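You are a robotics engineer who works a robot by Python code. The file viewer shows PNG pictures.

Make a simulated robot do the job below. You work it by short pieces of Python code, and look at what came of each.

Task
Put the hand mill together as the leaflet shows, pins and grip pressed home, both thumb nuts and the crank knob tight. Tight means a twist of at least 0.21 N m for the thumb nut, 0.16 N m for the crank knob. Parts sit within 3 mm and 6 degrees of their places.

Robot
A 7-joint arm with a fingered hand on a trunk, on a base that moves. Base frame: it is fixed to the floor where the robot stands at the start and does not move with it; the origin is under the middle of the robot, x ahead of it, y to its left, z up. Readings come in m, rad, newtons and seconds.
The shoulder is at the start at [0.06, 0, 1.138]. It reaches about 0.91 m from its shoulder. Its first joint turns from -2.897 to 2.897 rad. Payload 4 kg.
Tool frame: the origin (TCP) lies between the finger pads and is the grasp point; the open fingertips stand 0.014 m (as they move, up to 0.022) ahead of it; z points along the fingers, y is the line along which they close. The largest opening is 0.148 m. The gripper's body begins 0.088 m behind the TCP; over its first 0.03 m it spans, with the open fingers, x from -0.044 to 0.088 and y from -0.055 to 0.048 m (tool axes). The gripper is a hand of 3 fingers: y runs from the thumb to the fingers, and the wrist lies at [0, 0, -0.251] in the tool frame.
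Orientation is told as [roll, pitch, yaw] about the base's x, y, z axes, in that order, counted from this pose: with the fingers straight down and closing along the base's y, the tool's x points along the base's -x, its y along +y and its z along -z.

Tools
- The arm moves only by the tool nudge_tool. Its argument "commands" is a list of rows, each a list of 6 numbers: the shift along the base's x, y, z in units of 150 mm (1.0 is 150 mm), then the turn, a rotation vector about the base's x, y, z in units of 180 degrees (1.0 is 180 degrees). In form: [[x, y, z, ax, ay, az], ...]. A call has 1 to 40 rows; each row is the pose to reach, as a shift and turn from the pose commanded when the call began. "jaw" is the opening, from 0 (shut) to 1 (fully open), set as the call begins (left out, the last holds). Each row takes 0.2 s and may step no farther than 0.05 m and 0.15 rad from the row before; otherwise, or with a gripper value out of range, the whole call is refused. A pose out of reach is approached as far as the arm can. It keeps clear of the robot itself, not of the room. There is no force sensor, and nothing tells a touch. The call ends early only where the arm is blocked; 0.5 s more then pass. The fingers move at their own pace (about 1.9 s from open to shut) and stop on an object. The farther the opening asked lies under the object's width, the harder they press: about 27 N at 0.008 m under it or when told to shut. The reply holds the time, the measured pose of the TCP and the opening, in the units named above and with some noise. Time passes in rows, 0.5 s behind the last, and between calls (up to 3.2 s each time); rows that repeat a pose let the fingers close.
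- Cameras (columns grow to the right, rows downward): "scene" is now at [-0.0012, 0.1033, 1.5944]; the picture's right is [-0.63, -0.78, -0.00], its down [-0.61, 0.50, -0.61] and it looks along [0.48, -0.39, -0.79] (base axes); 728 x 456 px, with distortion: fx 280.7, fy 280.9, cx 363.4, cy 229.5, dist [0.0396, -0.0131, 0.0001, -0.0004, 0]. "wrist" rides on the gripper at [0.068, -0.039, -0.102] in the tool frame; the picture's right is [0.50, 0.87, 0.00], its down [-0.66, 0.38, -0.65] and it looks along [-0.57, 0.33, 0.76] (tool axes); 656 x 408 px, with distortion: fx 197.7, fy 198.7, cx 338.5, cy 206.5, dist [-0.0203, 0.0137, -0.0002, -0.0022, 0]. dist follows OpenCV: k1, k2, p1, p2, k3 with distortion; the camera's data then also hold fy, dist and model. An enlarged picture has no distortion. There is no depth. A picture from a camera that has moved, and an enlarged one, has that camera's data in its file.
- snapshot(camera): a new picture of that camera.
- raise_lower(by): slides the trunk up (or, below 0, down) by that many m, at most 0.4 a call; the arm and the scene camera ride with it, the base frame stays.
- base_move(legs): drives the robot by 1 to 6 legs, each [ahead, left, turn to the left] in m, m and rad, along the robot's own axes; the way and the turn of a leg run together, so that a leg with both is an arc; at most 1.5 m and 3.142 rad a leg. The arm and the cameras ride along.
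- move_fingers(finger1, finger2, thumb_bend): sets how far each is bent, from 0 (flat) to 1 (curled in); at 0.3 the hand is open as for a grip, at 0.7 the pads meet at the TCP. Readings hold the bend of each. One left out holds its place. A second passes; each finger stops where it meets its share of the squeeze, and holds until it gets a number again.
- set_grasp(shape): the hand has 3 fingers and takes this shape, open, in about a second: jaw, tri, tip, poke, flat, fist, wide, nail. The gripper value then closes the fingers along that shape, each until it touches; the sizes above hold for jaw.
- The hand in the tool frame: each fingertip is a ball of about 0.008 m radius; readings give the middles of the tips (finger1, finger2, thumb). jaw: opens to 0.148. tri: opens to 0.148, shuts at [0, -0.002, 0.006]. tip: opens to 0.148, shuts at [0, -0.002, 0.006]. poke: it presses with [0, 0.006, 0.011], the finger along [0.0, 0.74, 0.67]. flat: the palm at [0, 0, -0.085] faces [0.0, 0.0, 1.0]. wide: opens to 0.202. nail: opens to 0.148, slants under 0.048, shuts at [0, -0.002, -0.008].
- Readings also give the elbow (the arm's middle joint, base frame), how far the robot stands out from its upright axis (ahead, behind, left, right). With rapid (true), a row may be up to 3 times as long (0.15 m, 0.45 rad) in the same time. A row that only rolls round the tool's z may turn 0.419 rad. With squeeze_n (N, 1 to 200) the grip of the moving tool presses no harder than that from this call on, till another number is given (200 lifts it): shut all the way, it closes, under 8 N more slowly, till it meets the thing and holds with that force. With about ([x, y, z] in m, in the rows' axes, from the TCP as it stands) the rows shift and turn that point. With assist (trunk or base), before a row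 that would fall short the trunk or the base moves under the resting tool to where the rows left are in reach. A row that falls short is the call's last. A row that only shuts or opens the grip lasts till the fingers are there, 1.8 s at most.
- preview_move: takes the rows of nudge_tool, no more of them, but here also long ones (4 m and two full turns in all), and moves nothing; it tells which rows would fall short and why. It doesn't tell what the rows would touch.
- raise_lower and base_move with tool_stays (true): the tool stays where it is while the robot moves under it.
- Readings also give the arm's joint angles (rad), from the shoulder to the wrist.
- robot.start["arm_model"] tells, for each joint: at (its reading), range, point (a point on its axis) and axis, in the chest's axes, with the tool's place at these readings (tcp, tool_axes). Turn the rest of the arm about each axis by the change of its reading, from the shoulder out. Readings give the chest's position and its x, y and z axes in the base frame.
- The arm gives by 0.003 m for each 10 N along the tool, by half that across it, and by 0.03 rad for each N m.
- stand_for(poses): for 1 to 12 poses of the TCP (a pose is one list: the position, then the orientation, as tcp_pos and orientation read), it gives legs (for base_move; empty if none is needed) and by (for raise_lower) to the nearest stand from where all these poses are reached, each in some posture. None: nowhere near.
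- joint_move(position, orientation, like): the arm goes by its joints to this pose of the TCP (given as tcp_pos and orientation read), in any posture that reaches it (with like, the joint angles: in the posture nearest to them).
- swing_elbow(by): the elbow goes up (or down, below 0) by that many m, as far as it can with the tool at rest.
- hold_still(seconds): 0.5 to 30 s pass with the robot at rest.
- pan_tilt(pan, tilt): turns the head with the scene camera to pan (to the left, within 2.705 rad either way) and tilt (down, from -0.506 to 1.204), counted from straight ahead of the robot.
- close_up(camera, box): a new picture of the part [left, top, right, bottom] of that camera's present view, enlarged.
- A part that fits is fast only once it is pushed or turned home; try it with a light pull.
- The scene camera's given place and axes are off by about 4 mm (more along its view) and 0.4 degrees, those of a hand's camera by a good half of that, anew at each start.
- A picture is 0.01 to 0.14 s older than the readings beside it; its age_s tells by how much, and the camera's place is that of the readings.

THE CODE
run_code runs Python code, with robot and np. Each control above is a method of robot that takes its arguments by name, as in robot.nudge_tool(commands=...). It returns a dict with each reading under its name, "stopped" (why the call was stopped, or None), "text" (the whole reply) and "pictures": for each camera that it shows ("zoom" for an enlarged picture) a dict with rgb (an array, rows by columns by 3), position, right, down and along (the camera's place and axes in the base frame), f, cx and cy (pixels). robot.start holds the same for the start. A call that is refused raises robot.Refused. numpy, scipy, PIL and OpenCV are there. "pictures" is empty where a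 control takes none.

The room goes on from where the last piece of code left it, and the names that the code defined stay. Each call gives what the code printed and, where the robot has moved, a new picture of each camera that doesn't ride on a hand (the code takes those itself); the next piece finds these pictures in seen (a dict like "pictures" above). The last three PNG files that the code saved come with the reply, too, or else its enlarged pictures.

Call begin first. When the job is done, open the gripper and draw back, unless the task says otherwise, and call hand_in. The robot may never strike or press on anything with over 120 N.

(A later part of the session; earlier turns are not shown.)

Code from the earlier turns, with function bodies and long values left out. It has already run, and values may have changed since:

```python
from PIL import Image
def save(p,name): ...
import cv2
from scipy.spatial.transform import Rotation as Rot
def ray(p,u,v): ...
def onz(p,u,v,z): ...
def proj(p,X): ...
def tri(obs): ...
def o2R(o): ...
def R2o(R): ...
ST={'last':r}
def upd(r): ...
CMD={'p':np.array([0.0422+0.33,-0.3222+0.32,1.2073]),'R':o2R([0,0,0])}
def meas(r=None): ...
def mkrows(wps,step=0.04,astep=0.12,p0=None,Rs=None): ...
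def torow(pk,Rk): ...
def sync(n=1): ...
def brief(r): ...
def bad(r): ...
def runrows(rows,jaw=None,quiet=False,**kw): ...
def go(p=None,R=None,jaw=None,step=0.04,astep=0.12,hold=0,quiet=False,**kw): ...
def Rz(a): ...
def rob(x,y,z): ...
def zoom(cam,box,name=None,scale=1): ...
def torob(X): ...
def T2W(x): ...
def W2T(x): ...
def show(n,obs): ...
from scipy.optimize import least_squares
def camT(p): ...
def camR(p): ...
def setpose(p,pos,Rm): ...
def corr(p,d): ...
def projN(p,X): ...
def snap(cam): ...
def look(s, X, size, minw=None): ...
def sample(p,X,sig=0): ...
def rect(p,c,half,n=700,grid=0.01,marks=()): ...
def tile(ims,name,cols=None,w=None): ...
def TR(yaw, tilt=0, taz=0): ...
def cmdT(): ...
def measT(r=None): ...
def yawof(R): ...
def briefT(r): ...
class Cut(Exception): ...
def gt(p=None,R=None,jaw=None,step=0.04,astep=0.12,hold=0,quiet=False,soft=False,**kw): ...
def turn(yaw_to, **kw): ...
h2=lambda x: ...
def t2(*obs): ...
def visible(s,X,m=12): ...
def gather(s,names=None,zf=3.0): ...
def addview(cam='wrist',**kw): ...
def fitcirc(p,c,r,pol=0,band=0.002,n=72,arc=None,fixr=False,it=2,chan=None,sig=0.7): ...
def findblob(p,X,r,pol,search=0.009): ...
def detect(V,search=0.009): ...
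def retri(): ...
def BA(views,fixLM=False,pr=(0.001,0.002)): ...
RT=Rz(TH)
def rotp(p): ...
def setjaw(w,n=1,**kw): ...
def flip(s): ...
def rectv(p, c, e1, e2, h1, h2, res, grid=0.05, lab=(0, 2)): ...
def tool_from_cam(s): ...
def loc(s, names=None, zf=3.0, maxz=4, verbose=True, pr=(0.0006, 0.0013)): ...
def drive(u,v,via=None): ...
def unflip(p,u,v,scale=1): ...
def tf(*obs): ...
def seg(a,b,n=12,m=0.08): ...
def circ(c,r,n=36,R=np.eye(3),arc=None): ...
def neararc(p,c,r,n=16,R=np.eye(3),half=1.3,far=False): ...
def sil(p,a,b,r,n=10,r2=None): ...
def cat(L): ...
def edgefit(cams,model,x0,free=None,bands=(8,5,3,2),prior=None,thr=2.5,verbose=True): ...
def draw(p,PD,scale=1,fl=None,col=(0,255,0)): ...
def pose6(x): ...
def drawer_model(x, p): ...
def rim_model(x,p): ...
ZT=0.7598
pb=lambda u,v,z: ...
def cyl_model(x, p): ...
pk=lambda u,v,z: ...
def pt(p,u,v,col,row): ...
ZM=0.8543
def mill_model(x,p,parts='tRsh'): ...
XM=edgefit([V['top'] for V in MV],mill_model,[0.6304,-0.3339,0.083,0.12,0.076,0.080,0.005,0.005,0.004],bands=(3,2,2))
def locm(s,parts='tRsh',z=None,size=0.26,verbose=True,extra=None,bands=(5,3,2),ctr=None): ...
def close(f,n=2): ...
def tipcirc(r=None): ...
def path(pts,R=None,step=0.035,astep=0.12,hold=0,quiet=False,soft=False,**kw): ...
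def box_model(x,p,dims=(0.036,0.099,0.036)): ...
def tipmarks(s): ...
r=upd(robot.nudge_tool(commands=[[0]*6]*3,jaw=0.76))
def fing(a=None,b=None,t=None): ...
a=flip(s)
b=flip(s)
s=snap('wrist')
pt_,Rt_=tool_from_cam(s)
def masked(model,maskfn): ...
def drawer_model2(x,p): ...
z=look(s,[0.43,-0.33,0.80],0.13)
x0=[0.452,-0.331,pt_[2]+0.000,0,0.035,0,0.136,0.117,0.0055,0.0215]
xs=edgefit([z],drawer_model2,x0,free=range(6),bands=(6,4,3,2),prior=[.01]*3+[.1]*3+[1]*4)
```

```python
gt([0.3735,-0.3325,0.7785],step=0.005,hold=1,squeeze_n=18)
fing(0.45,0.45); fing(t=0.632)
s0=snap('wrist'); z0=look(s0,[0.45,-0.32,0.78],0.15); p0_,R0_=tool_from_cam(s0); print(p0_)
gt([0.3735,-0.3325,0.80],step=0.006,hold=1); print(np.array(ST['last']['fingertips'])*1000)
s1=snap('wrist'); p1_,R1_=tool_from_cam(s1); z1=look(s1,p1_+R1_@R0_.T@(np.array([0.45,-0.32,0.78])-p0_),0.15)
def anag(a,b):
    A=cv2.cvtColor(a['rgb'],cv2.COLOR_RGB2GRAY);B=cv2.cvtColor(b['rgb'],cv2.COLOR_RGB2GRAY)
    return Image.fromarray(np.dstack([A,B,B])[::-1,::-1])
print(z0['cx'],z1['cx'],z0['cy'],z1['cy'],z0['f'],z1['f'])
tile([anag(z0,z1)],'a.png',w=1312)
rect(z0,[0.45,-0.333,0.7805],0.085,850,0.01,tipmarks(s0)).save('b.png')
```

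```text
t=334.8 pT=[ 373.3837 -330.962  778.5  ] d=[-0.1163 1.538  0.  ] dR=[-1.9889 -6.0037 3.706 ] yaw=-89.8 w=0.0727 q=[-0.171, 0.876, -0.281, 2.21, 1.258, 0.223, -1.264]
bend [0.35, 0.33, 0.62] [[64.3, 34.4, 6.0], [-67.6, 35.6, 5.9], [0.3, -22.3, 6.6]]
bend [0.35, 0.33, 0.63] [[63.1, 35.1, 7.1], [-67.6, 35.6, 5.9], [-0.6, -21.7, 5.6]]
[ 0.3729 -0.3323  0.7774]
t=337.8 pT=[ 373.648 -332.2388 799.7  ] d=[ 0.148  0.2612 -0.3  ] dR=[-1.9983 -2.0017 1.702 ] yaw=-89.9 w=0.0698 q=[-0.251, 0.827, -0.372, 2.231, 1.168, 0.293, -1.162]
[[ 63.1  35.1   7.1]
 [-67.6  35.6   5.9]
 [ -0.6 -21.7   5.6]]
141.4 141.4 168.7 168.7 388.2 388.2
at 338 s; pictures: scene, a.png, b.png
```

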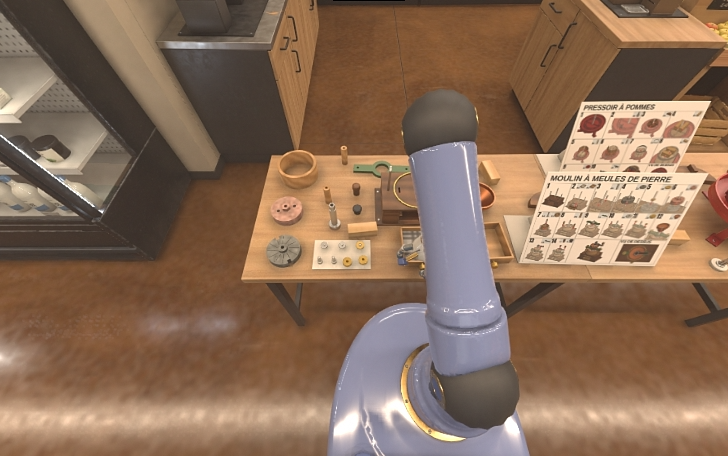

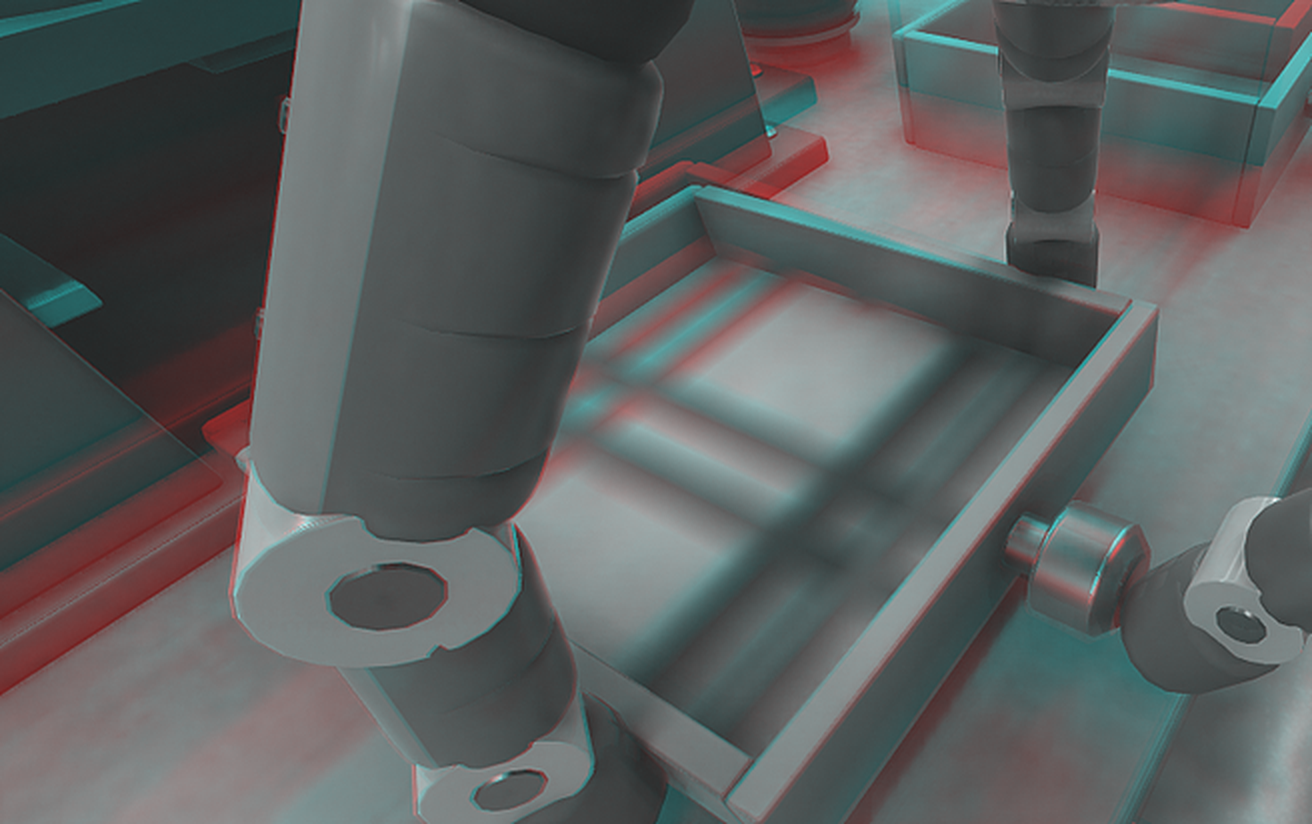

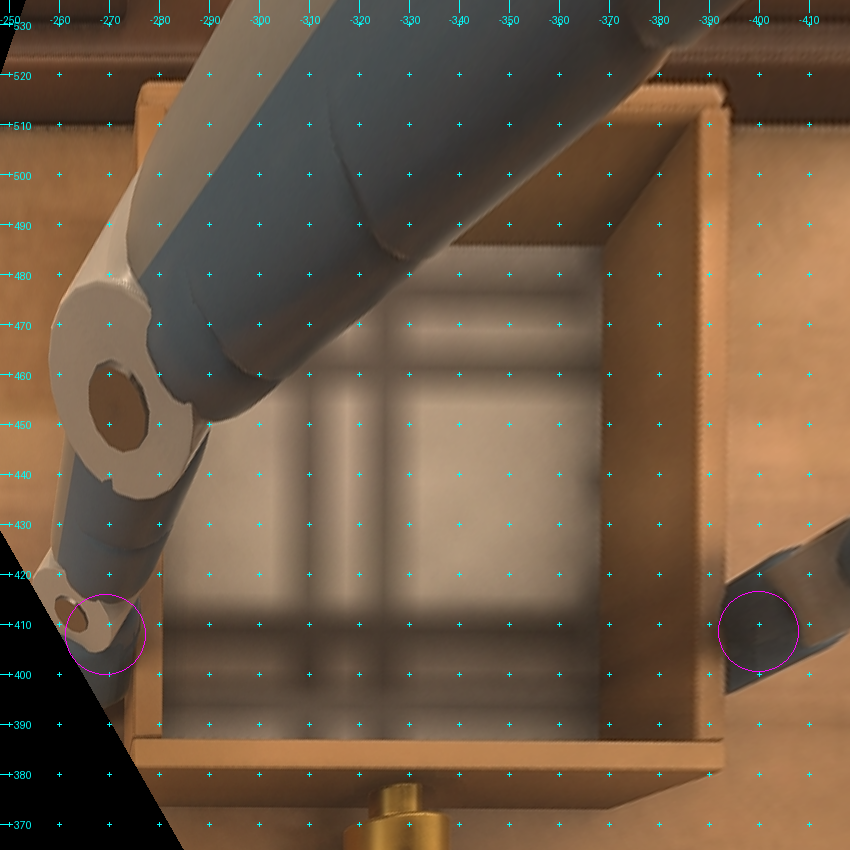

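```python
xs0=edgefit([z0],drawer_model2,[0.4493,-0.334,0.7805,0,0,0,0.136,0.117,0.0055,0.0207],free=[0,1,2,5,9],bands=(4,3,2),prior=[.01]*3+[.1]*3+[1]*4)
x0=xs0.copy(); x0[:3]+=p1_-p0_; x0[4]=0.065; x0[2]-=0.065*0.04
xs=edgefit([z1],drawer_model2,x0,free=range(6),bands=(4,3,2),prior=[.001]*3+[.01,.05,.01]+[1]*4)
tile([draw(z0,drawer_model2(xs0,z0),1),draw(z1,drawer_model2(xs,z1),1)],'a.png')
AM=robot.start['arm_model']
def fk(q):
    R=np.eye(3);t=np.zeros(3);pts=[]
    for i in range(7):
        a=np.array(AM['axis'][i]);p=np.array(AM['point'][i]); pts.append(R@p+t)
        Ri=Rot.from_rotvec(a/np.linalg.norm(a)*(q[i]-AM['at'][i])).as_matrix(); t=R@(p-Ri@p)+t; R=R@Ri
    return R@np.array(AM['tcp'])+t,R@np.array(AM['tool_axes']),np.array(pts)
def chestT():
    r=ST['last']; return W2T(r['chest position']),RT.T@np.array(r['chest axes']).T
def fkT(q=None):
    c,A=chestT(); p,R,pts=fk(ST['last']['joint angles'] if q is None else q); return c+A@p,A@R,c+pts@A.T
print(fkT(),measT(),W2T(ST['last']['elbow']))
```

```text
fit [ 448.77 -333.54  781.51    0.      0.     -5.44  136.    117.      5.5    21.35] inl [0.54]
fit [ 449.47 -334.04  799.84  -12.06   65.97   -5.84  136.    117.      5.5    21.35] inl [0.57]
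(array([ 0.3736, -0.3321,  0.8005]), array([[-0.0022,  1.    ,  0.0009],
       [ 1.    ,  0.0022, -0.0023],
       [-0.0022,  0.0009, -1.    ]]), array([[ 0.0337, -0.3006,  0.9917],
       [ 0.0338, -0.3005,  1.1536],
       [ 0.1058, -0.2822,  1.2219],
       [ 0.2994, -0.2464,  1.3564],
       [ 0.3477, -0.2731,  1.2615],
       [ 0.3734, -0.3317,  1.0511],
       [ 0.3735, -0.3318,  0.9811]])) (array([ 0.3736, -0.3322,  0.7997]), array([[-0.0017,  1.    ,  0.002 ],
       [ 1.    ,  0.0017, -0.002 ],
       [-0.002 ,  0.002 , -1.    ]])) [ 0.2975 -0.247   1.3584]
at 338 s; pictures: a.png
```

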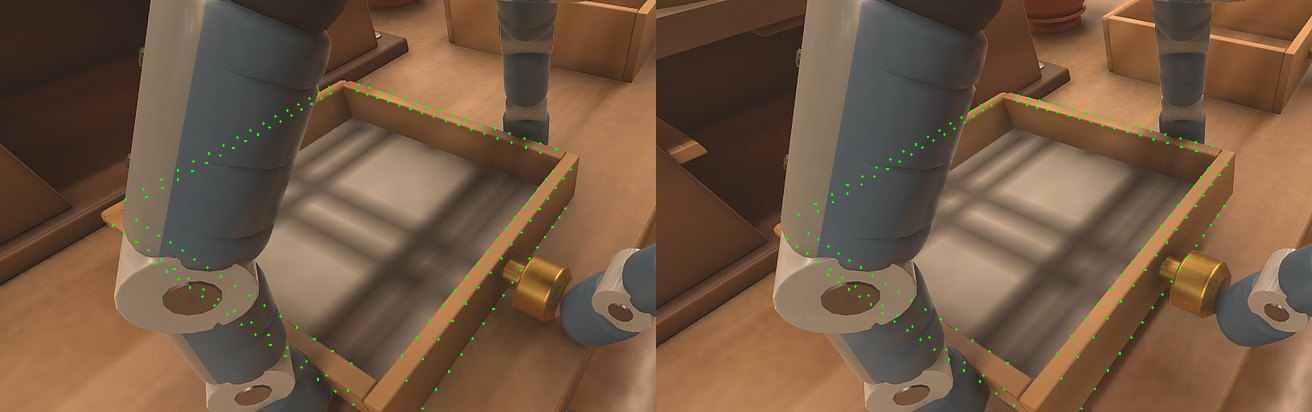

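```python
def inhand(s,c,R):
    p,Rt=tool_from_cam(s); return Rt.T@(np.array(c)-p),Rt.T@R
def toolfor(H,c,R):
    Rt=R@H[1].T; return np.array(c)-Rt@H[0],Rt
def objnow(s,H):
    p,Rt=tool_from_cam(s); return p+Rt@H[0],Rt@H[1]
def x6(c,R):
    zt=R[:,2]; rv=np.cross([0,0,1],zt); n=np.linalg.norm(rv); rv=rv/n*np.arcsin(n) if n>1e-9 else rv
    M=Rot.from_rotvec(rv).as_matrix().T@R; return np.array([*c,rv[0],rv[1],np.arctan2(M[1,0],M[0,0])])
HS=inhand(s1,*pose6(xs))
p,R=toolfor(HS,[0.470,-0.3338,0.8185+0.0215],np.eye(3)); print(p)
gt([0.3735,-0.3325,0.84],step=0.015); gt(p,R,step=0.01,hold=1)
s=snap('wrist')
def front_model(p,rails=True):
    u0=XM[0]-XM[2];v0=XM[1];out=[seg([u0,v0-0.12,ZM-0.01],[u0,v0+0.12,ZM-0.01],20),seg([u0,v0-0.14,ZT],[u0,v0+0.14,ZT],20)]
    return cat(out)
s=locm(s,extra=front_model,ctr=[0.56,-0.32,0.85],size=0.22)
z=look(s,objnow(s,HS)[0]+[0.01,0.01,0],0.15)
x0=np.r_[x6(*objnow(s,HS)),xs[6:]]; print(x0*1000)
x=edgefit([z],drawer_model2,x0,free=range(6),bands=(4,3,2),prior=[.001]*3+[.01,.03,.01]+[1]*4)
rail=cat([seg([0.5535,XM[1]+sg*0.0515,0.8165],[0.5535,XM[1]+sg*0.06,0.8165],4) for sg in(1,-1)]+[seg([0.5535,XM[1]+sg*0.0515,0.8165],[0.60,XM[1]+sg*0.0515,0.8165],8) for sg in(1,-1)])
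tile([draw(s['z'],cat([mill_model(XM,s['z']),front_model(s['z']),rail]),1.5),draw(z,cat([drawer_model2(x,z),rail]),1.5)],'a.png',cols=1)
```

```text
[ 0.394  -0.3327  0.8346]
t=338.9 pT=[ 373.0715 -332.4051 838.9  ] d=[-0.4285 0.0949 -1.1  ] dR=[-1.9963 -2.0037 3.702 ] yaw=-89.8 w=0.0698 q=[-0.363, 0.733, -0.504, 2.267, 1.033, 0.384, -1.028]
t=339.8 pT=[ 392.3822 -331.517  835.1  ] d=[-1.6455 1.1519 0.4997] dR=[-2.8875 2.4447 -6.1926] yaw=-89.9 w=0.0697 q=[-0.281, 0.73, -0.419, 2.244, 1.115, 0.318, -1.119]
fit [-0.19 -0.23 -0.57 -0.44  2.34 -0.05] inl [0.38]
[ 469.209  -332.9673  838.4232   -3.9324    2.8146   -6.2457  136.      117.        5.5      21.3487]
fit [ 469.3  -332.92  837.97   -5.11   12.22   -6.76  136.    117.      5.5    21.35] inl [0.54]
at 340 s; pictures: scene, a.png
```

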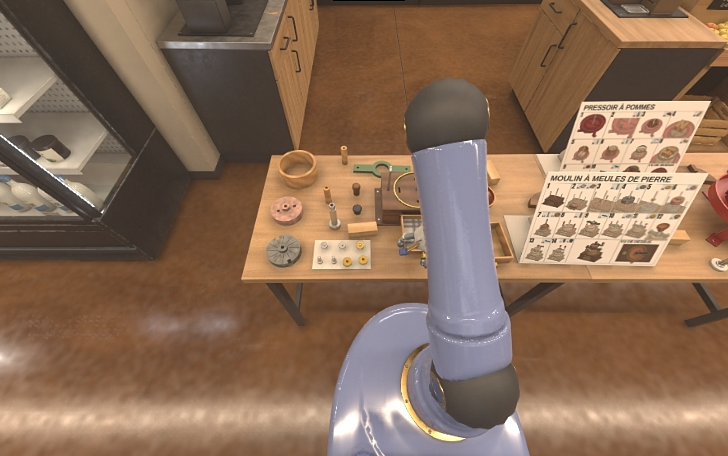

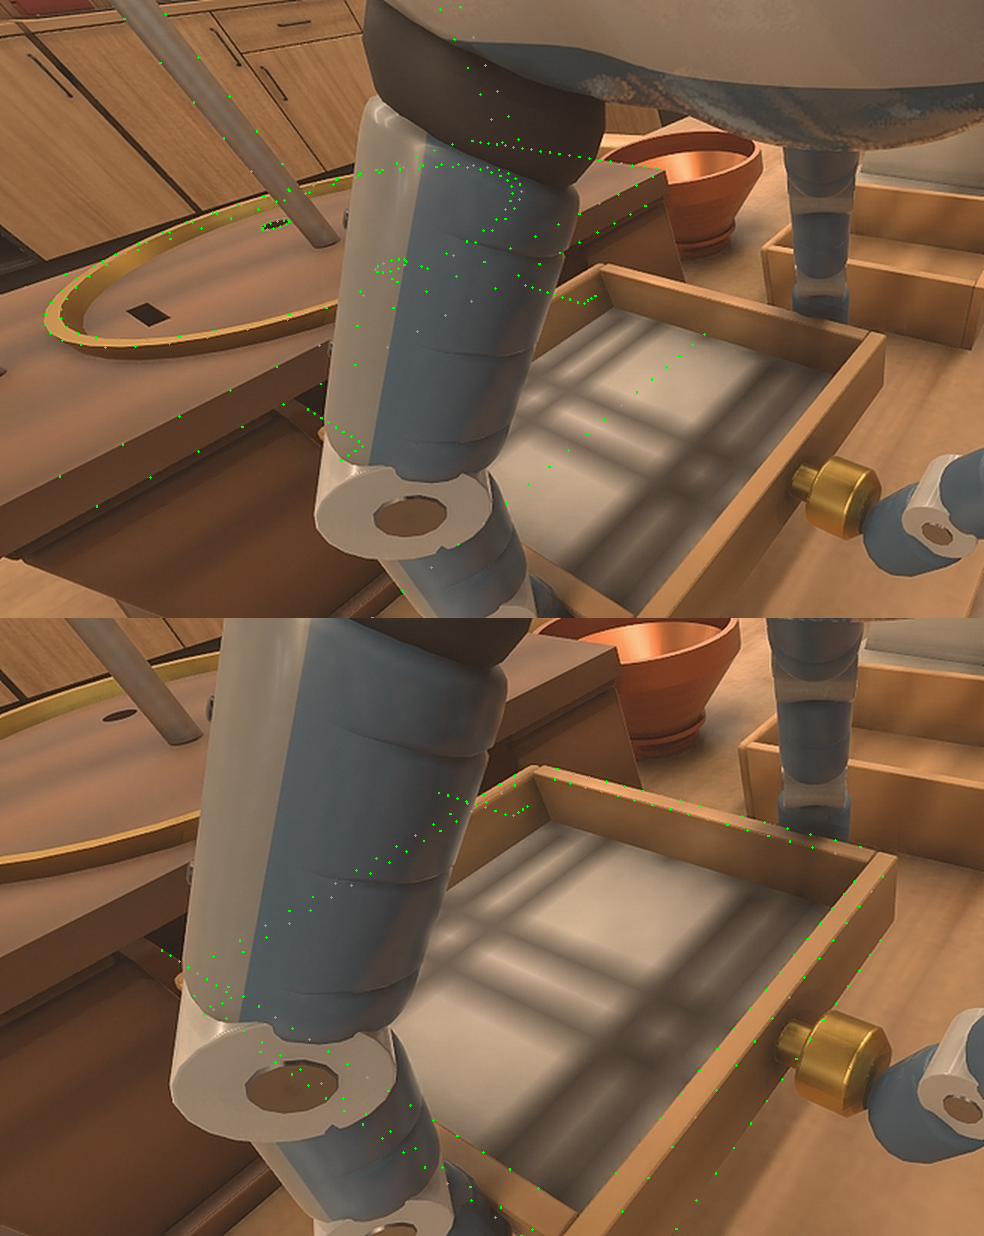

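```python
HS=inhand(s,*pose6(x))
p,R=toolfor(HS,[0.455,-0.3338,0.8190+0.0215],np.eye(3)); gt(p,R,step=0.01)
r=upd(robot.base_move(legs=[[0,0.17,0]],tool_stays=True)); print(briefT(r),r['stopped'])
r=upd(robot.raise_lower(by=-0.2,tool_stays=True)); print(briefT(r),r['stopped']); print(W2T(r['chest position']),W2T(r['elbow']))
r=upd(robot.pan_tilt(pan=-0.45,tilt=0.8))
```

```text
t=340.6 pT=[ 378.1972 -333.2159 835.3  ] d=[-0.7872 -0.4705 0.4577] dR=[-2.0797 3.8466 3.2325] yaw=-89.3 w=0.0697 q=[-0.211, 0.695, -0.342, 2.306, 1.182, 0.246, -1.22]
t=344.5 pT=[ 379.1045 -333.4746 835.7  ] d=[ 0.12  -0.7291 0.8577] dR=[-2.0946 4.8444 5.2425] yaw=-89.2 w=0.0697 q=[0.155, 0.792, -0.468, 2.103, 1.025, 0.436, -1.464] None
t=348.0 pT=[ 379.0509 -334.0104 836.2  ] d=[ 0.0665 -1.265  1.3577] dR=[-2.0946 4.8444 5.2425] yaw=-89.2 w=0.0697 q=[-0.253, 0.386, -0.956, 2.044, 0.483, 0.871, -0.986] None
[-0.0262 -0.1331  0.954 ] [ 0.1846 -0.1238  1.2563]
at 349 s; pictures: scene
```

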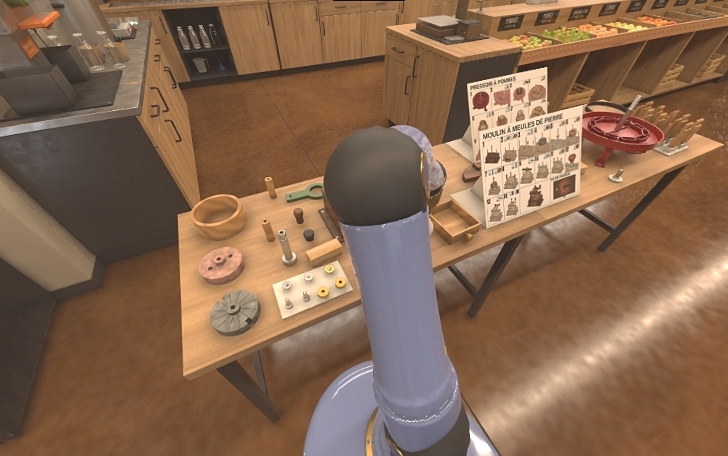

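```python
def swivel():
    p,R,P=fkT(); S,E,Wr=P[1],P[3],P[5]; a=(Wr-S)/np.linalg.norm(Wr-S); up=np.array([0,0,1.])-a*a[2]; up/=np.linalg.norm(up); left=np.cross(up,a); e=E-S
    return np.degrees(np.arctan2(e@left,e@up))
print(swivel())
r=upd(robot.swing_elbow(by=0.1)); print(briefT(r),W2T(r['elbow']),swivel()); print(r['text'])
```

```text
19.001817172925143
t=350.1 pT=[ 379.245 -334.683 833.8 ] d=[ 0.2605 -1.9375 -1.0423] dR=[-2.0946 4.8444 5.2425] yaw=-89.2 w=0.0697 q=[-0.12, 0.332, -0.784, 2.046, 0.382, 0.838, -0.897] [ 0.1712 -0.1401  1.2645] 14.051639118150439
t: 350.1
tcp_pos: [0.2716, -0.4267, 0.8338]
orientation: [0.073, 0.009, -1.838]
grip_width: 0.0697
shape: fingers
bend: [0.35, 0.33, 0.63]
fingertips: [[0.0631, 0.0351, 0.0071], [-0.0676, 0.0356, 0.0059], [-0.0006, -0.0217, 0.0056]]
joint angles: [-0.12, 0.332, -0.784, 2.046, 0.382, 0.838, -0.897]
elbow: [0.1256, -0.1821, 1.2645]
out of reach, approached as far as the arm can: row 1
trunk travel left (down, up): [-0.389, 0.201]
robot x, y, heading: [-0.0592, -0.1174, -0.284]
stands out: [0.455, 0.308, 0.306, 0.325]
chest position: [-0.0622, -0.1207, 0.9542]
chest axes: [[0.9608, -0.2772, 0.0], [0.2772, 0.9608, 0.0001], [-0.0001, -0.0001, 1.0]]
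head pan, tilt: [-0.449, 0.799]
at 350 s; pictures: scene
```

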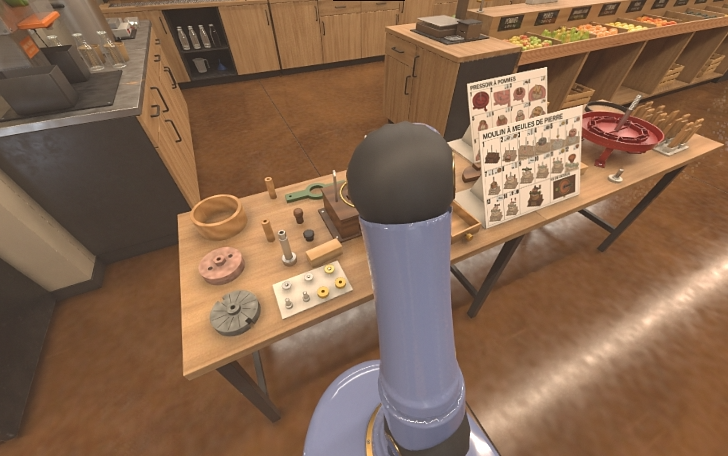

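```python
QR=np.array(AM['range'])
def swivel(q=None):
    p,R,P=fkT(q); S,E,Wr=P[1],P[3],P[5]; a=(Wr-S)/np.linalg.norm(Wr-S); up=np.array([0,0,1.])-a*a[2]; up/=np.linalg.norm(up); left=np.cross(up,a); e=E-S
    return np.degrees(np.arctan2(e@left,e@up))
def ik(p,R,sw,q0=None):
    q=np.array(ST['last']['joint angles'] if q0 is None else q0); s0=swivel(q)
    for s_ in np.linspace(s0,sw,8)[1:]:
        def f(q):
            pp,RR,_=fkT(q); return np.r_[(pp-p)*10,Rot.from_matrix(RR@R.T).as_rotvec()*3,(swivel(q)-s_)/57]
        sol=least_squares(f,np.clip(q,QR[:,0]+1e-3,QR[:,1]-1e-3),bounds=(QR[:,0],QR[:,1])); q=sol.x
    return q,sol.cost
def jmove(p,R,sw):
    q,c=ik(np.array(p),R,sw); print('ik',q,c)
    r=upd(robot.joint_move(position=[float(x) for x in T2W(p)],orientation=[float(x) for x in R2o(RT@R)],like=[float(x) for x in q]))
    if bad(r): sync(); print(r['text'])
    else: CMD['p'],CMD['R']=T2W(p),RT@R
    print(briefT(r),'swivel',swivel()); return r
pS,RS=cmdT()
gt([0.37,-0.333,0.95],step=0.025)
jmove([0.37,-0.333,0.95],RS,-35)
gt(pS,RS,step=0.02,hold=1); print(swivel(),np.array(ST['last']['fingertips'])*1000)
```

```text
t=351.6 pT=[ 371.2665 -335.5279 949.2  ] d=[ 1.2665 -2.5279 -0.8  ] dR=[-2.0946 4.8444 5.2425] yaw=-89.2 w=0.0697 q=[-0.211, 0.12, -0.845, 1.869, 0.154, 1.141, -0.698]
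ik [ 1.8095  0.5015  1.6007  1.8764 -0.5016  1.2411 -0.0758] 2.0361617194547866e-28
t=355.8 pT=[ 369.7938 -334.3916 950.5  ] d=[-0.2062 -1.3916 0.5  ] dR=[ 2.9705 -1.1024 3.1796] yaw=-89.4 w=0.0697 q=[1.815, 0.471, 1.58, 1.874, -0.466, 1.229, -0.115] swivel -32.83033789684423
t=357.5 pT=[ 379.0213 -333.1863 833.9  ] d=[ 0.0368 -0.4409 -0.9423] dR=[1.9495 0.8892 5.2042] yaw=-89.2 w=0.0697 q=[1.576, 0.592, 1.286, 2.051, -0.665, 0.942, 0.033]
-34.38380231007652 [[ 63.1  35.1   7.1]
 [-67.6  35.6   5.9]
 [ -0.6 -21.7   5.6]]
at 358 s; pictures: scene
```

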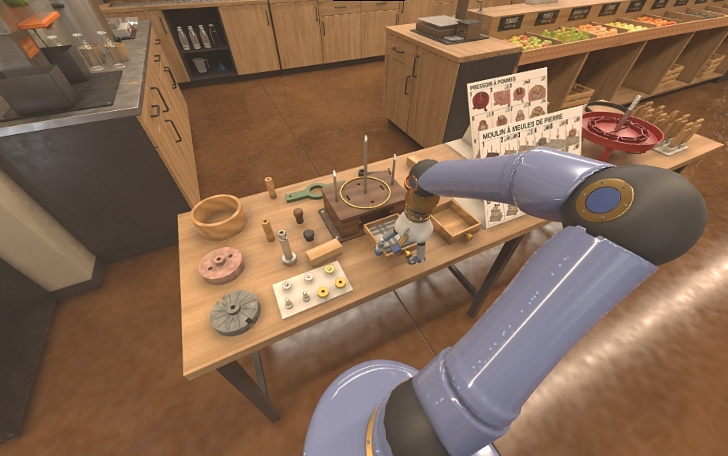

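```python
gt(pS+[0.016,0,0],RS,step=0.008,hold=1)
def both(ctr,size_s=0.2,size_w=0.15,wctr=None,extra=None,wl=None):
    sw=snap('wrist'); sw=locm(sw,extra=extra,**(wl or {}))
    ss=snap('scene'); ss=locm(ss,extra=extra,size=0.28,bands=(6,3,2))
    return sw,ss,look(sw,ctr if wctr is None else wctr,size_w),look(ss,ctr,size_s)
sw,ss,zw,zs=both([0.50,-0.33,0.83],wctr=[0.48,-0.325,0.84],extra=front_model,wl=dict(ctr=[0.56,-0.32,0.85],size=0.22))
x0=np.r_[x6(*objnow(sw,HS)),xs[6:]]; print(x0*1000)
x=edgefit([zw,zs],drawer_model2,x0,free=range(6),bands=(4,3,2),prior=[.002]*3+[.02,.04,.02]+[1]*4)
tile([draw(zs,cat([drawer_model2(x,zs),rail,mill_model(XM,zs)]),2)],'a.png',cols=1)
```

```text
t=358.3 pT=[ 395.3147 -334.1055 834.1  ] d=[ 0.3303 -1.36  -0.7423] dR=[1.9273 2.889 5.2282] yaw=-89.2 w=0.0697 q=[1.504, 0.616, 1.248, 1.995, -0.674, 0.965, 0.047]
fit [-0.   -0.27 -0.17  0.68 -1.01 -0.33] inl [0.36]
fit [-0.01  0.25 -0.3   0.45  0.12  0.39] inl [0.87]
[ 470.694  -334.1657  838.8169    2.5144    0.9844    5.4202  136.      117.        5.5      21.3487]
fit [ 471.01 -333.95  836.92    5.91   45.36    9.72  136.    117.      5.5    21.35] inl [0.54, 0.66]
at 358 s; pictures: scene, a.png
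```

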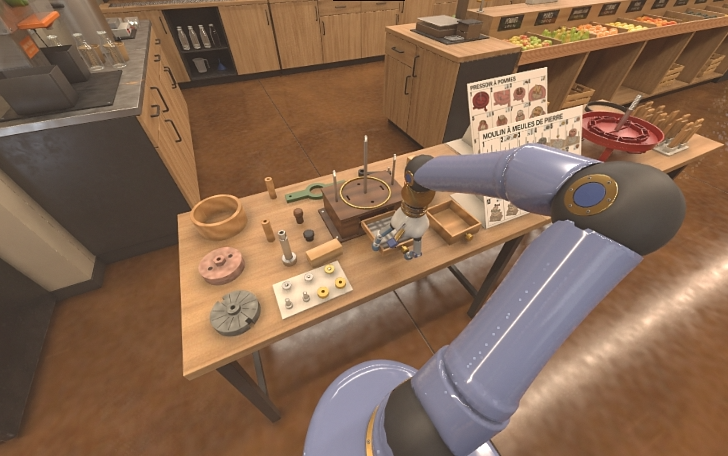

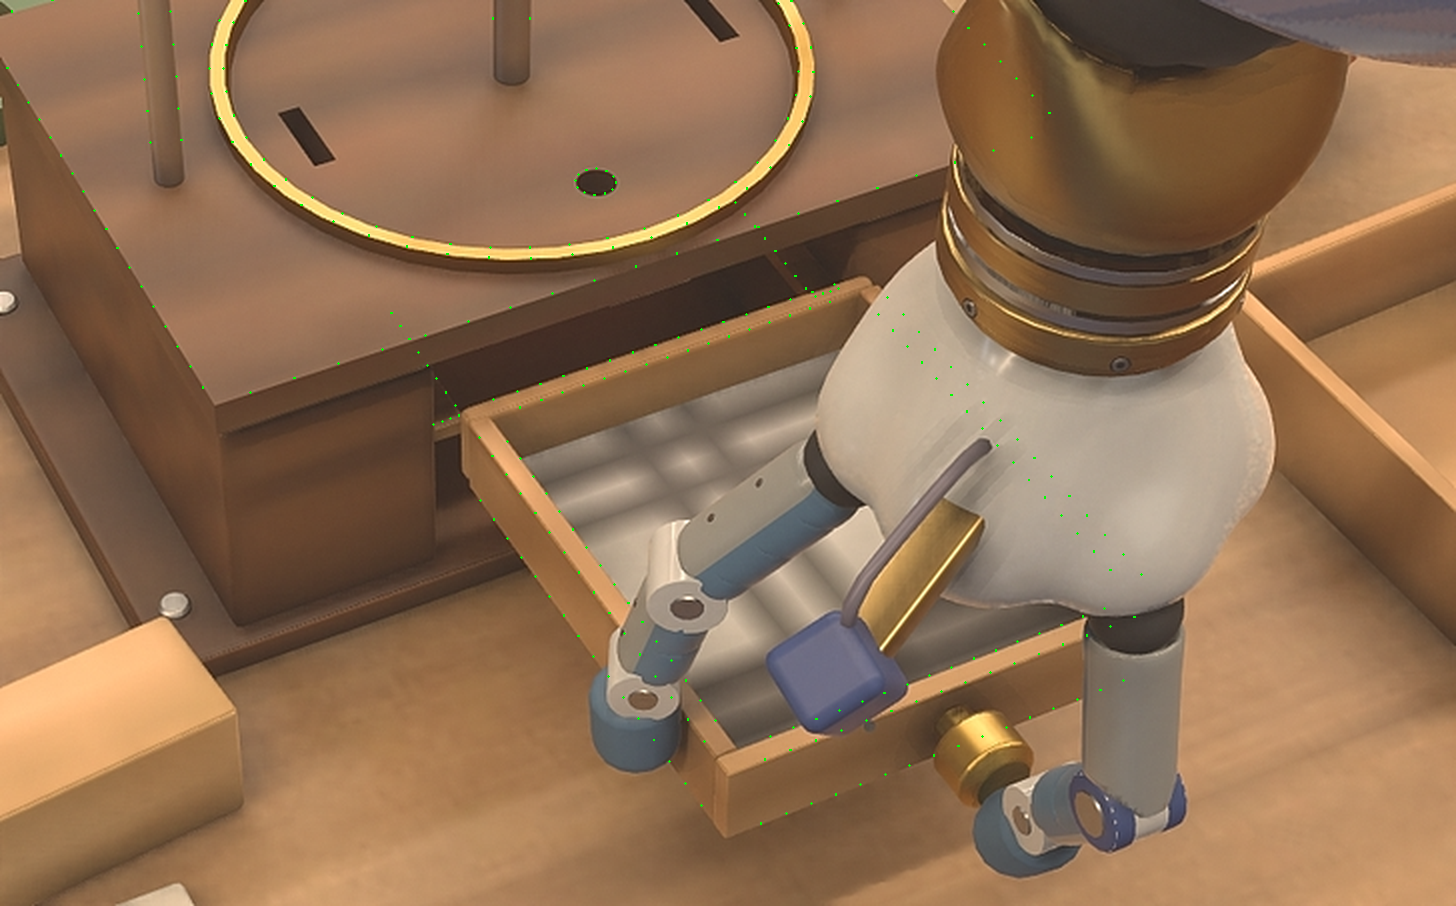

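```python
def corrmove(cur,des):
    # command that takes an object from its measured pose to the wanted pose
    pc,Rc=cmdT(); dR=des[1]@cur[1].T; return np.array(des[0])+dR@(pc-cur[0]),dR@Rc
cur=pose6(x)
w1=corrmove(cur,([0.472,-0.3338,0.8408],np.eye(3))); w2=corrmove(cur,([0.500,-0.3338,0.8405],np.eye(3)))
path([w1,w1,w2],step=0.006,hold=1)
sw,ss,zw,zs=both([0.52,-0.33,0.83],wctr=[0.51,-0.325,0.84],extra=front_model,wl=dict(ctr=[0.56,-0.32,0.85],size=0.22))
x0=np.r_[0.500,-0.3338,0.840,0,0,0,xs[6:]]
x=edgefit([zw,zs],drawer_model2,x0,free=range(6),bands=(4,3,2),prior=[.002]*3+[.02,.04,.02]+[1]*4)
tile([draw(zs,cat([drawer_model2(x,zs)]),2)],'a.png',cols=1)
```

```text
t=360.1 pT=[ 423.404 -333.7028 833.9  ] d=[-0.7611 -1.8216 -1.0676] dR=[-1.7299 5.1826 -0.4263] yaw=-90.1 w=0.0697 q=[1.424, 0.634, 1.201, 1.944, -0.695, 0.937, 0.089]
fit [-0.05  0.06 -0.21  0.95  0.45 -0.15] inl [0.38]
fit [-0.04  0.26 -0.28  0.32  0.25  0.54] inl [0.84]
fit [ 498.9  -334.01  840.01   -1.22    3.36    4.    136.    117.      5.5    21.35] inl [0.51, 0.57]
at 360 s; pictures: scene, a.png
```

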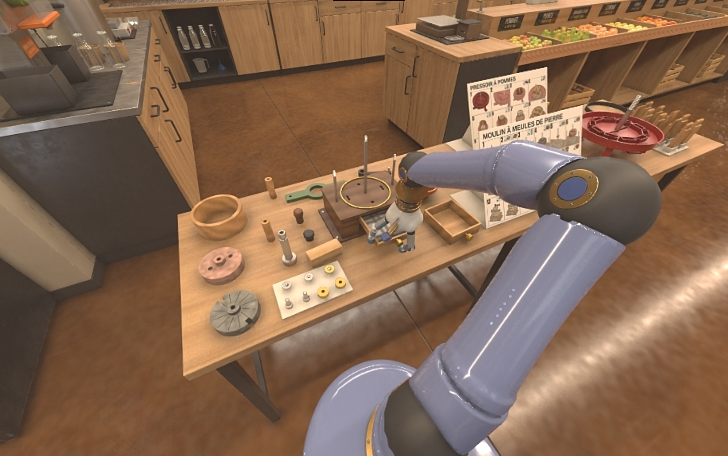

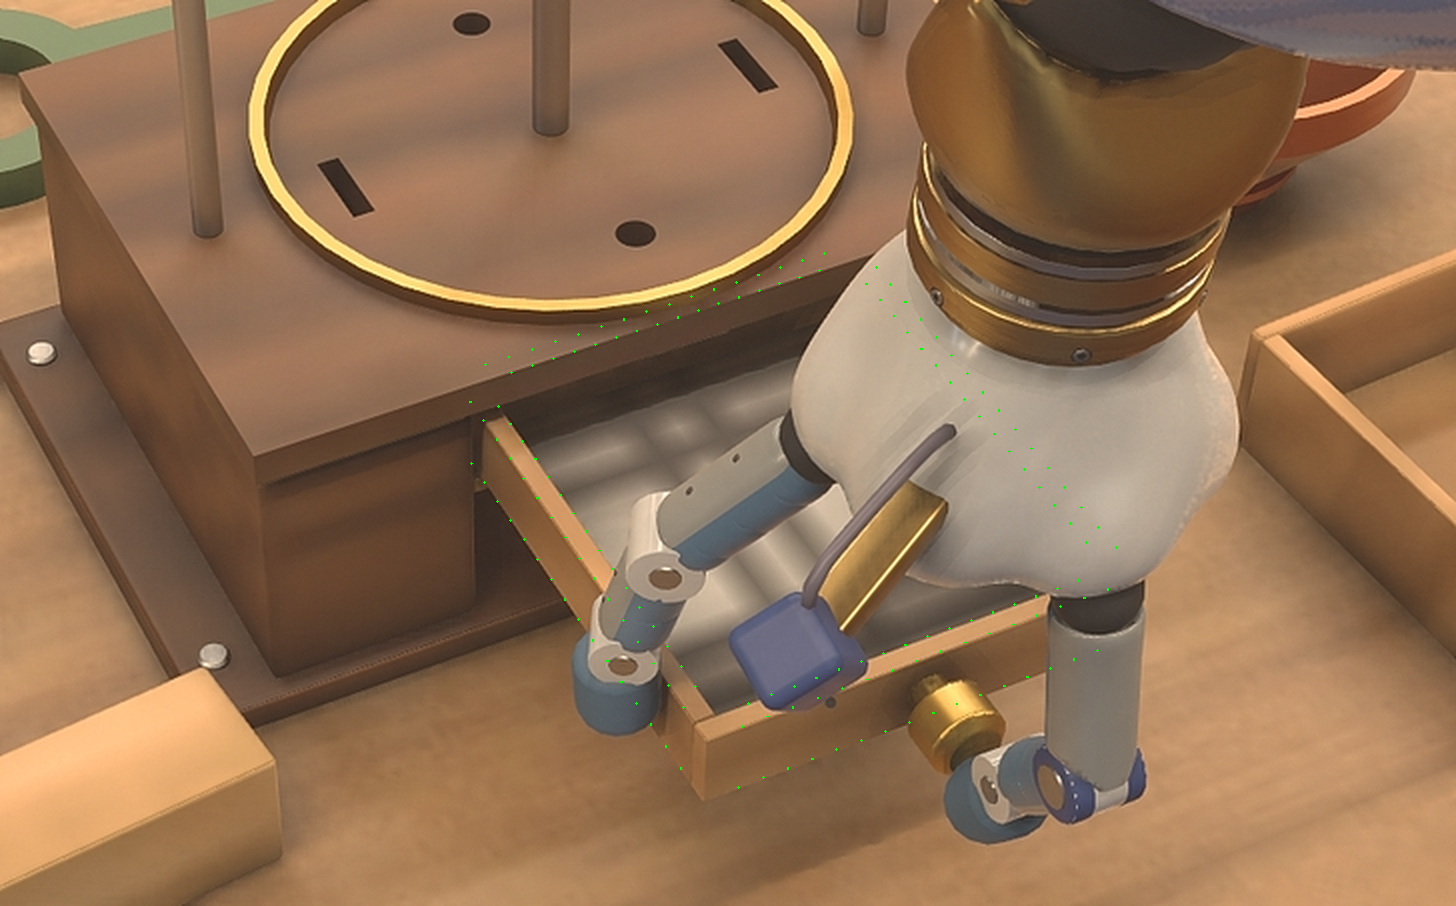

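```python
cur=pose6(x)
path([corrmove(cur,([0.535,-0.3338,0.8390],np.eye(3))),corrmove(cur,([0.572,-0.3338,0.8385],np.eye(3)))],step=0.006,hold=1)
print(np.array(ST['last']['fingertips'])*1000)
ss=locm(snap('scene'),extra=front_model,size=0.28,bands=(6,3,2)); zs=look(ss,[0.53,-0.33,0.83],0.16)
sw=snap('wrist')
tile([zs,flip(sw)],'a.png')
```

```text
t=363.2 pT=[ 498.095 -331.4069 832.5  ] d=[ 0.8017 -0.043 -0.7051] dR=[ 3.0335 -1.4663 2.5273] yaw=-90.2 w=0.0697 q=[1.178, 0.763, 1.096, 1.691, -0.744, 1.031, 0.129]
[[ 63.3  34.2   7.5]
 [-66.5  37.3   5.4]
 [ -0.1 -22.    7.4]]
fit [ 0.1   0.22 -0.3   0.27  0.19  0.58] inl [0.6]
at 363 s; pictures: scene, a.png
```

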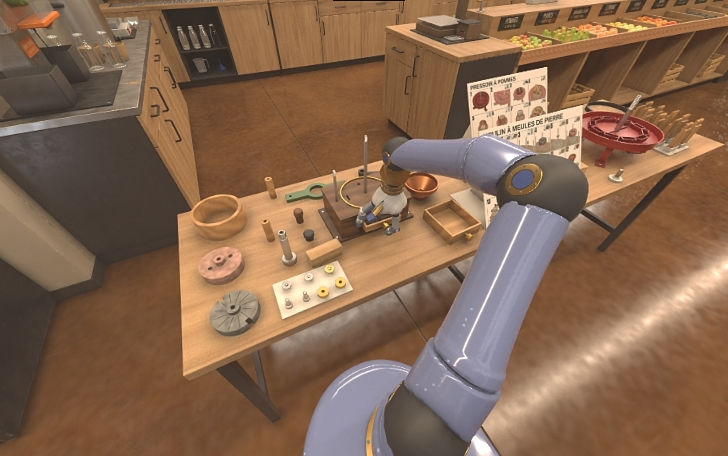

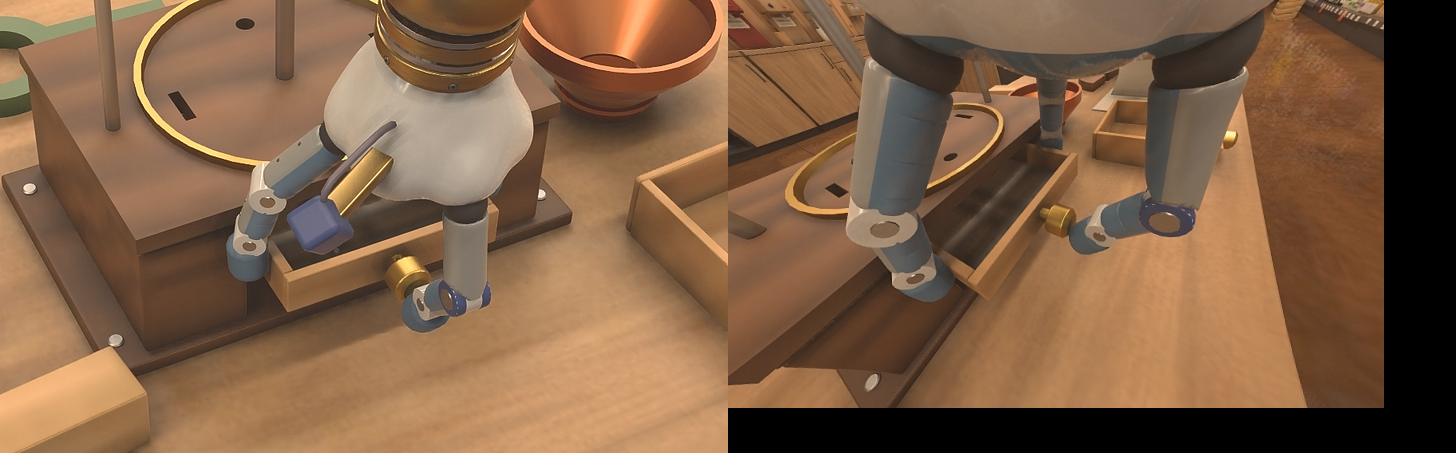

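```python
fing(0.305,0.29,0.56)
pc,Rc=cmdT()
gt(pc+[-0.012,0,0.0],step=0.006); gt(pc+[-0.02,0,0.05],step=0.012)
gt([0.43,-0.334,0.88],TR(-1.5708,0.55,0))
r=upd(robot.set_grasp(shape='poke')); r=upd(robot.hold_still(seconds=1.0)); print(r['fingertips'])
TIP=np.array(r['fingertips'][2])
ss=locm(snap('scene'),extra=front_model,size=0.28,bands=(6,3,2)); zs=look(ss,[0.51,-0.33,0.84],0.18)
x=edgefit([zs],drawer_model2,np.r_[0.572,-0.3338,0.838,0,0,0,xs[6:]],free=[0,1,2,4,5],bands=(4,3,2),prior=[.004]*3+[.02,.04,.02]+[1]*4)
tile([draw(zs,drawer_model2(x,zs),2)],'a.png')
```

```text
bend [0.3, 0.28, 0.55] [[71.0, 39.8, 6.1], [-74.0, 41.3, 5.1], [0.5, -35.2, 6.1]]
t=365.3 pT=[ 484.2886 -330.811  833.  ] d=[-1.0046 0.553 -0.2051] dR=[ 2.0335 -1.4628 2.528 ] yaw=-90.2 w=0.0862 q=[1.227, 0.744, 1.126, 1.744, -0.747, 1.016, 0.136]
t=366.7 pT=[ 478.0396 -331.1569 884.4  ] d=[0.7464 0.2071 1.1949] dR=[ 2.032 -1.4648 0.528 ] yaw=-90.3 w=0.0861 q=[1.281, 0.667, 1.196, 1.696, -0.654, 1.112, 0.073]
t=367.9 pT=[ 429.2319 -335.1436 880.5  ] d=[-0.7681 -1.1436 0.5  ] dR=[-2.9992 -2.004  2.7025] yaw=-89.8 w=0.0862 q=[1.92, 0.546, 1.532, 2.22, -0.66, 0.457, -0.007]
[[0.0169, 0.0093, -0.0322], [-0.0156, 0.0094, -0.0328], [0.0006, 0.0008, 0.0063]]
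fit [-0.18  0.29 -0.29  0.44  0.02  0.32] inl [0.89]
fit [ 570.34 -332.86  840.51    0.     11.52   14.96  136.    117.      5.5    21.35] inl [0.36]
at 370 s; pictures: scene, a.png
```

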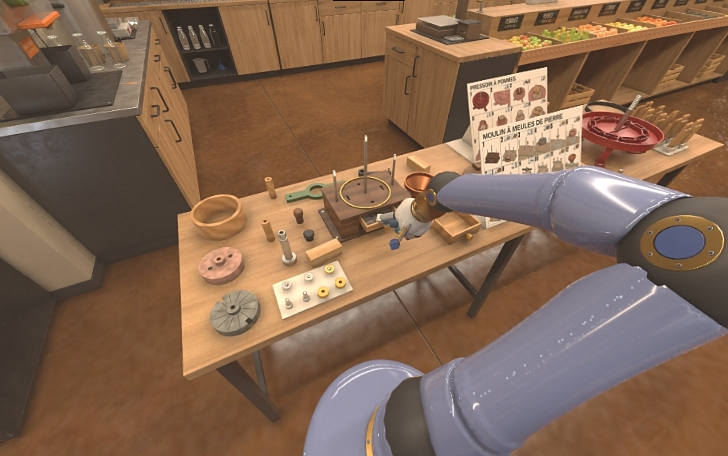

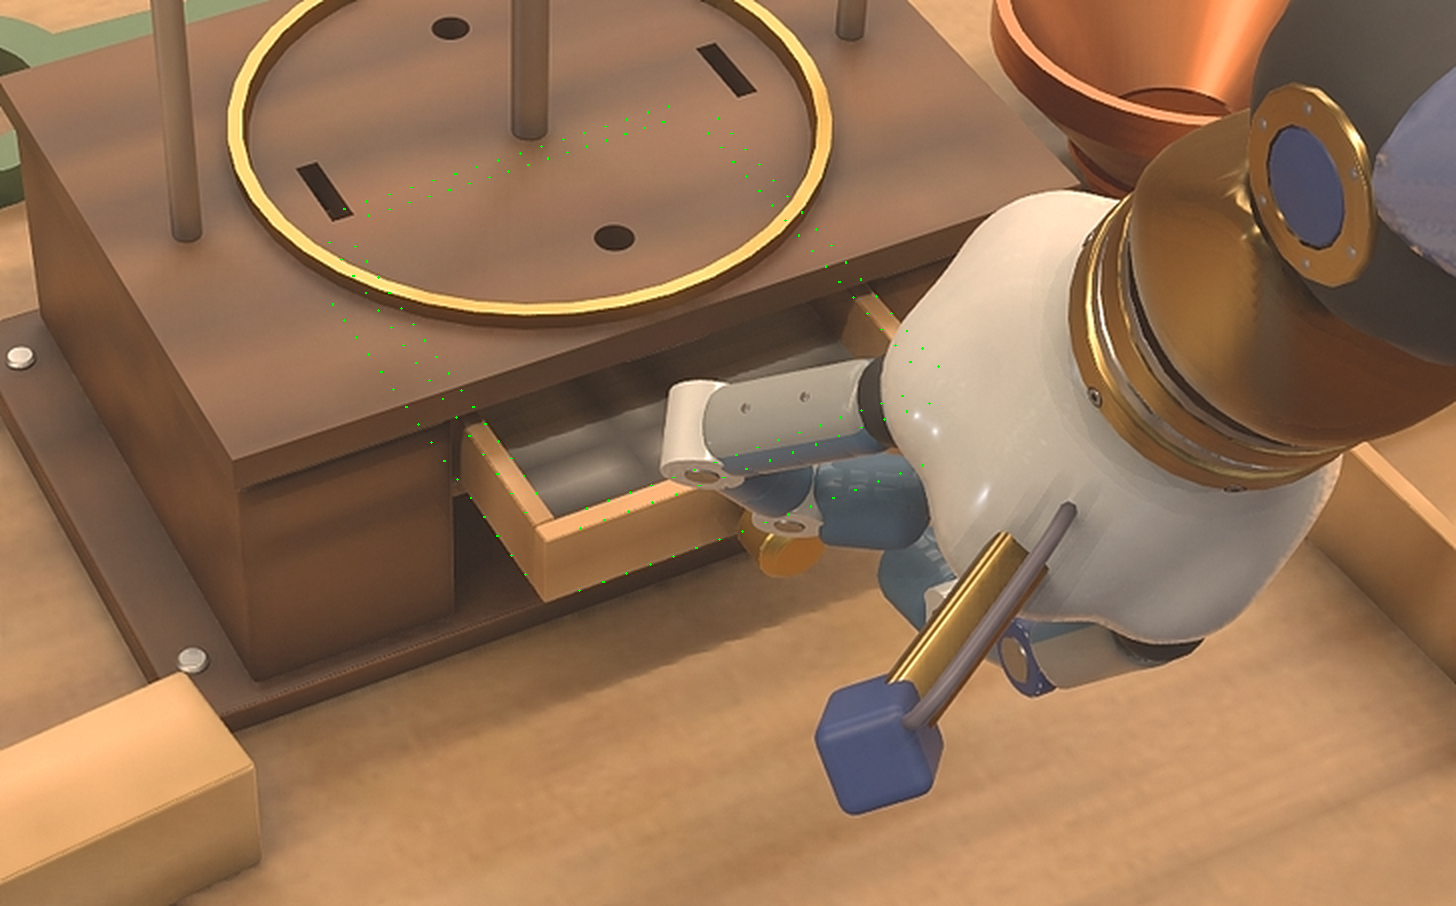

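```python
r=upd(robot.hold_still(seconds=0.5)); TIP=np.array(r['fingertips'][2]); print(TIP)
RP=TR(-1.5708,0.55,0)
def tipto(X,R=None,**kw):
    R=cmdT()[1] if R is None else R; return gt(np.array(X)-R@TIP,R,**kw)
tipto([0.45,-0.3337,0.828],RP,step=0.015); tipto([0.517,-0.3337,0.828],step=0.006,hold=1)
print(np.array(ST['last']['fingertips'])*1000)
def front_face(x,p):
    u,v,zt,yaw,H=x; R=Rz(yaw); c=np.array([u,v,zt])
    L=[seg(c+R@[0,0.0585,0],c+R@[0,-0.0585,0],24),seg(c+R@[0,0.0585,-H],c+R@[0,-0.0585,-H],24),seg(c+R@[0,0.0585,0],c+R@[0,0.0585,-H],5),seg(c+R@[0,-0.0585,0],c+R@[0,-0.0585,-H],5)]
    return cat(L)
ss=locm(snap('scene'),extra=front_model,size=0.28,bands=(6,3,2)); zs=look(ss,[0.54,-0.33,0.82],0.12)
sw=snap('wrist')
tile([draw(zs,front_face([0.5465,-0.3338,0.8385,0,0.0215],zs),1.5),flip(sw)],'a.png',cols=1)
```

```text
[0.0006 0.0008 0.0063]
t=372.1 pT=[ 445.7949 -334.1116 833.3  ] d=[-0.2301 0.1884 0.3472] dR=[0.9981 0.0008 1.6995] yaw=-89.9 w=0.0002 q=[1.672, 0.543, 1.25, 2.227, -0.745, 0.311, 0.066]
t=374.9 pT=[ 513.5977 -334.6358 833.6  ] d=[ 0.5726 -0.3358 0.6472] dR=[-1.0019 -0.0008 1.6995] yaw=-89.9 w=0.0002 q=[1.375, 0.621, 1.082, 2.014, -0.792, 0.386, 0.155]
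[[ 16.9   9.3 -32.2]
 [-15.6   9.4 -32.8]
 [  0.6   0.8   6.3]]
fit [-0.01  0.22 -0.28  0.21  0.28  0.54] inl [0.74]
at 375 s; pictures: scene, a.png
```

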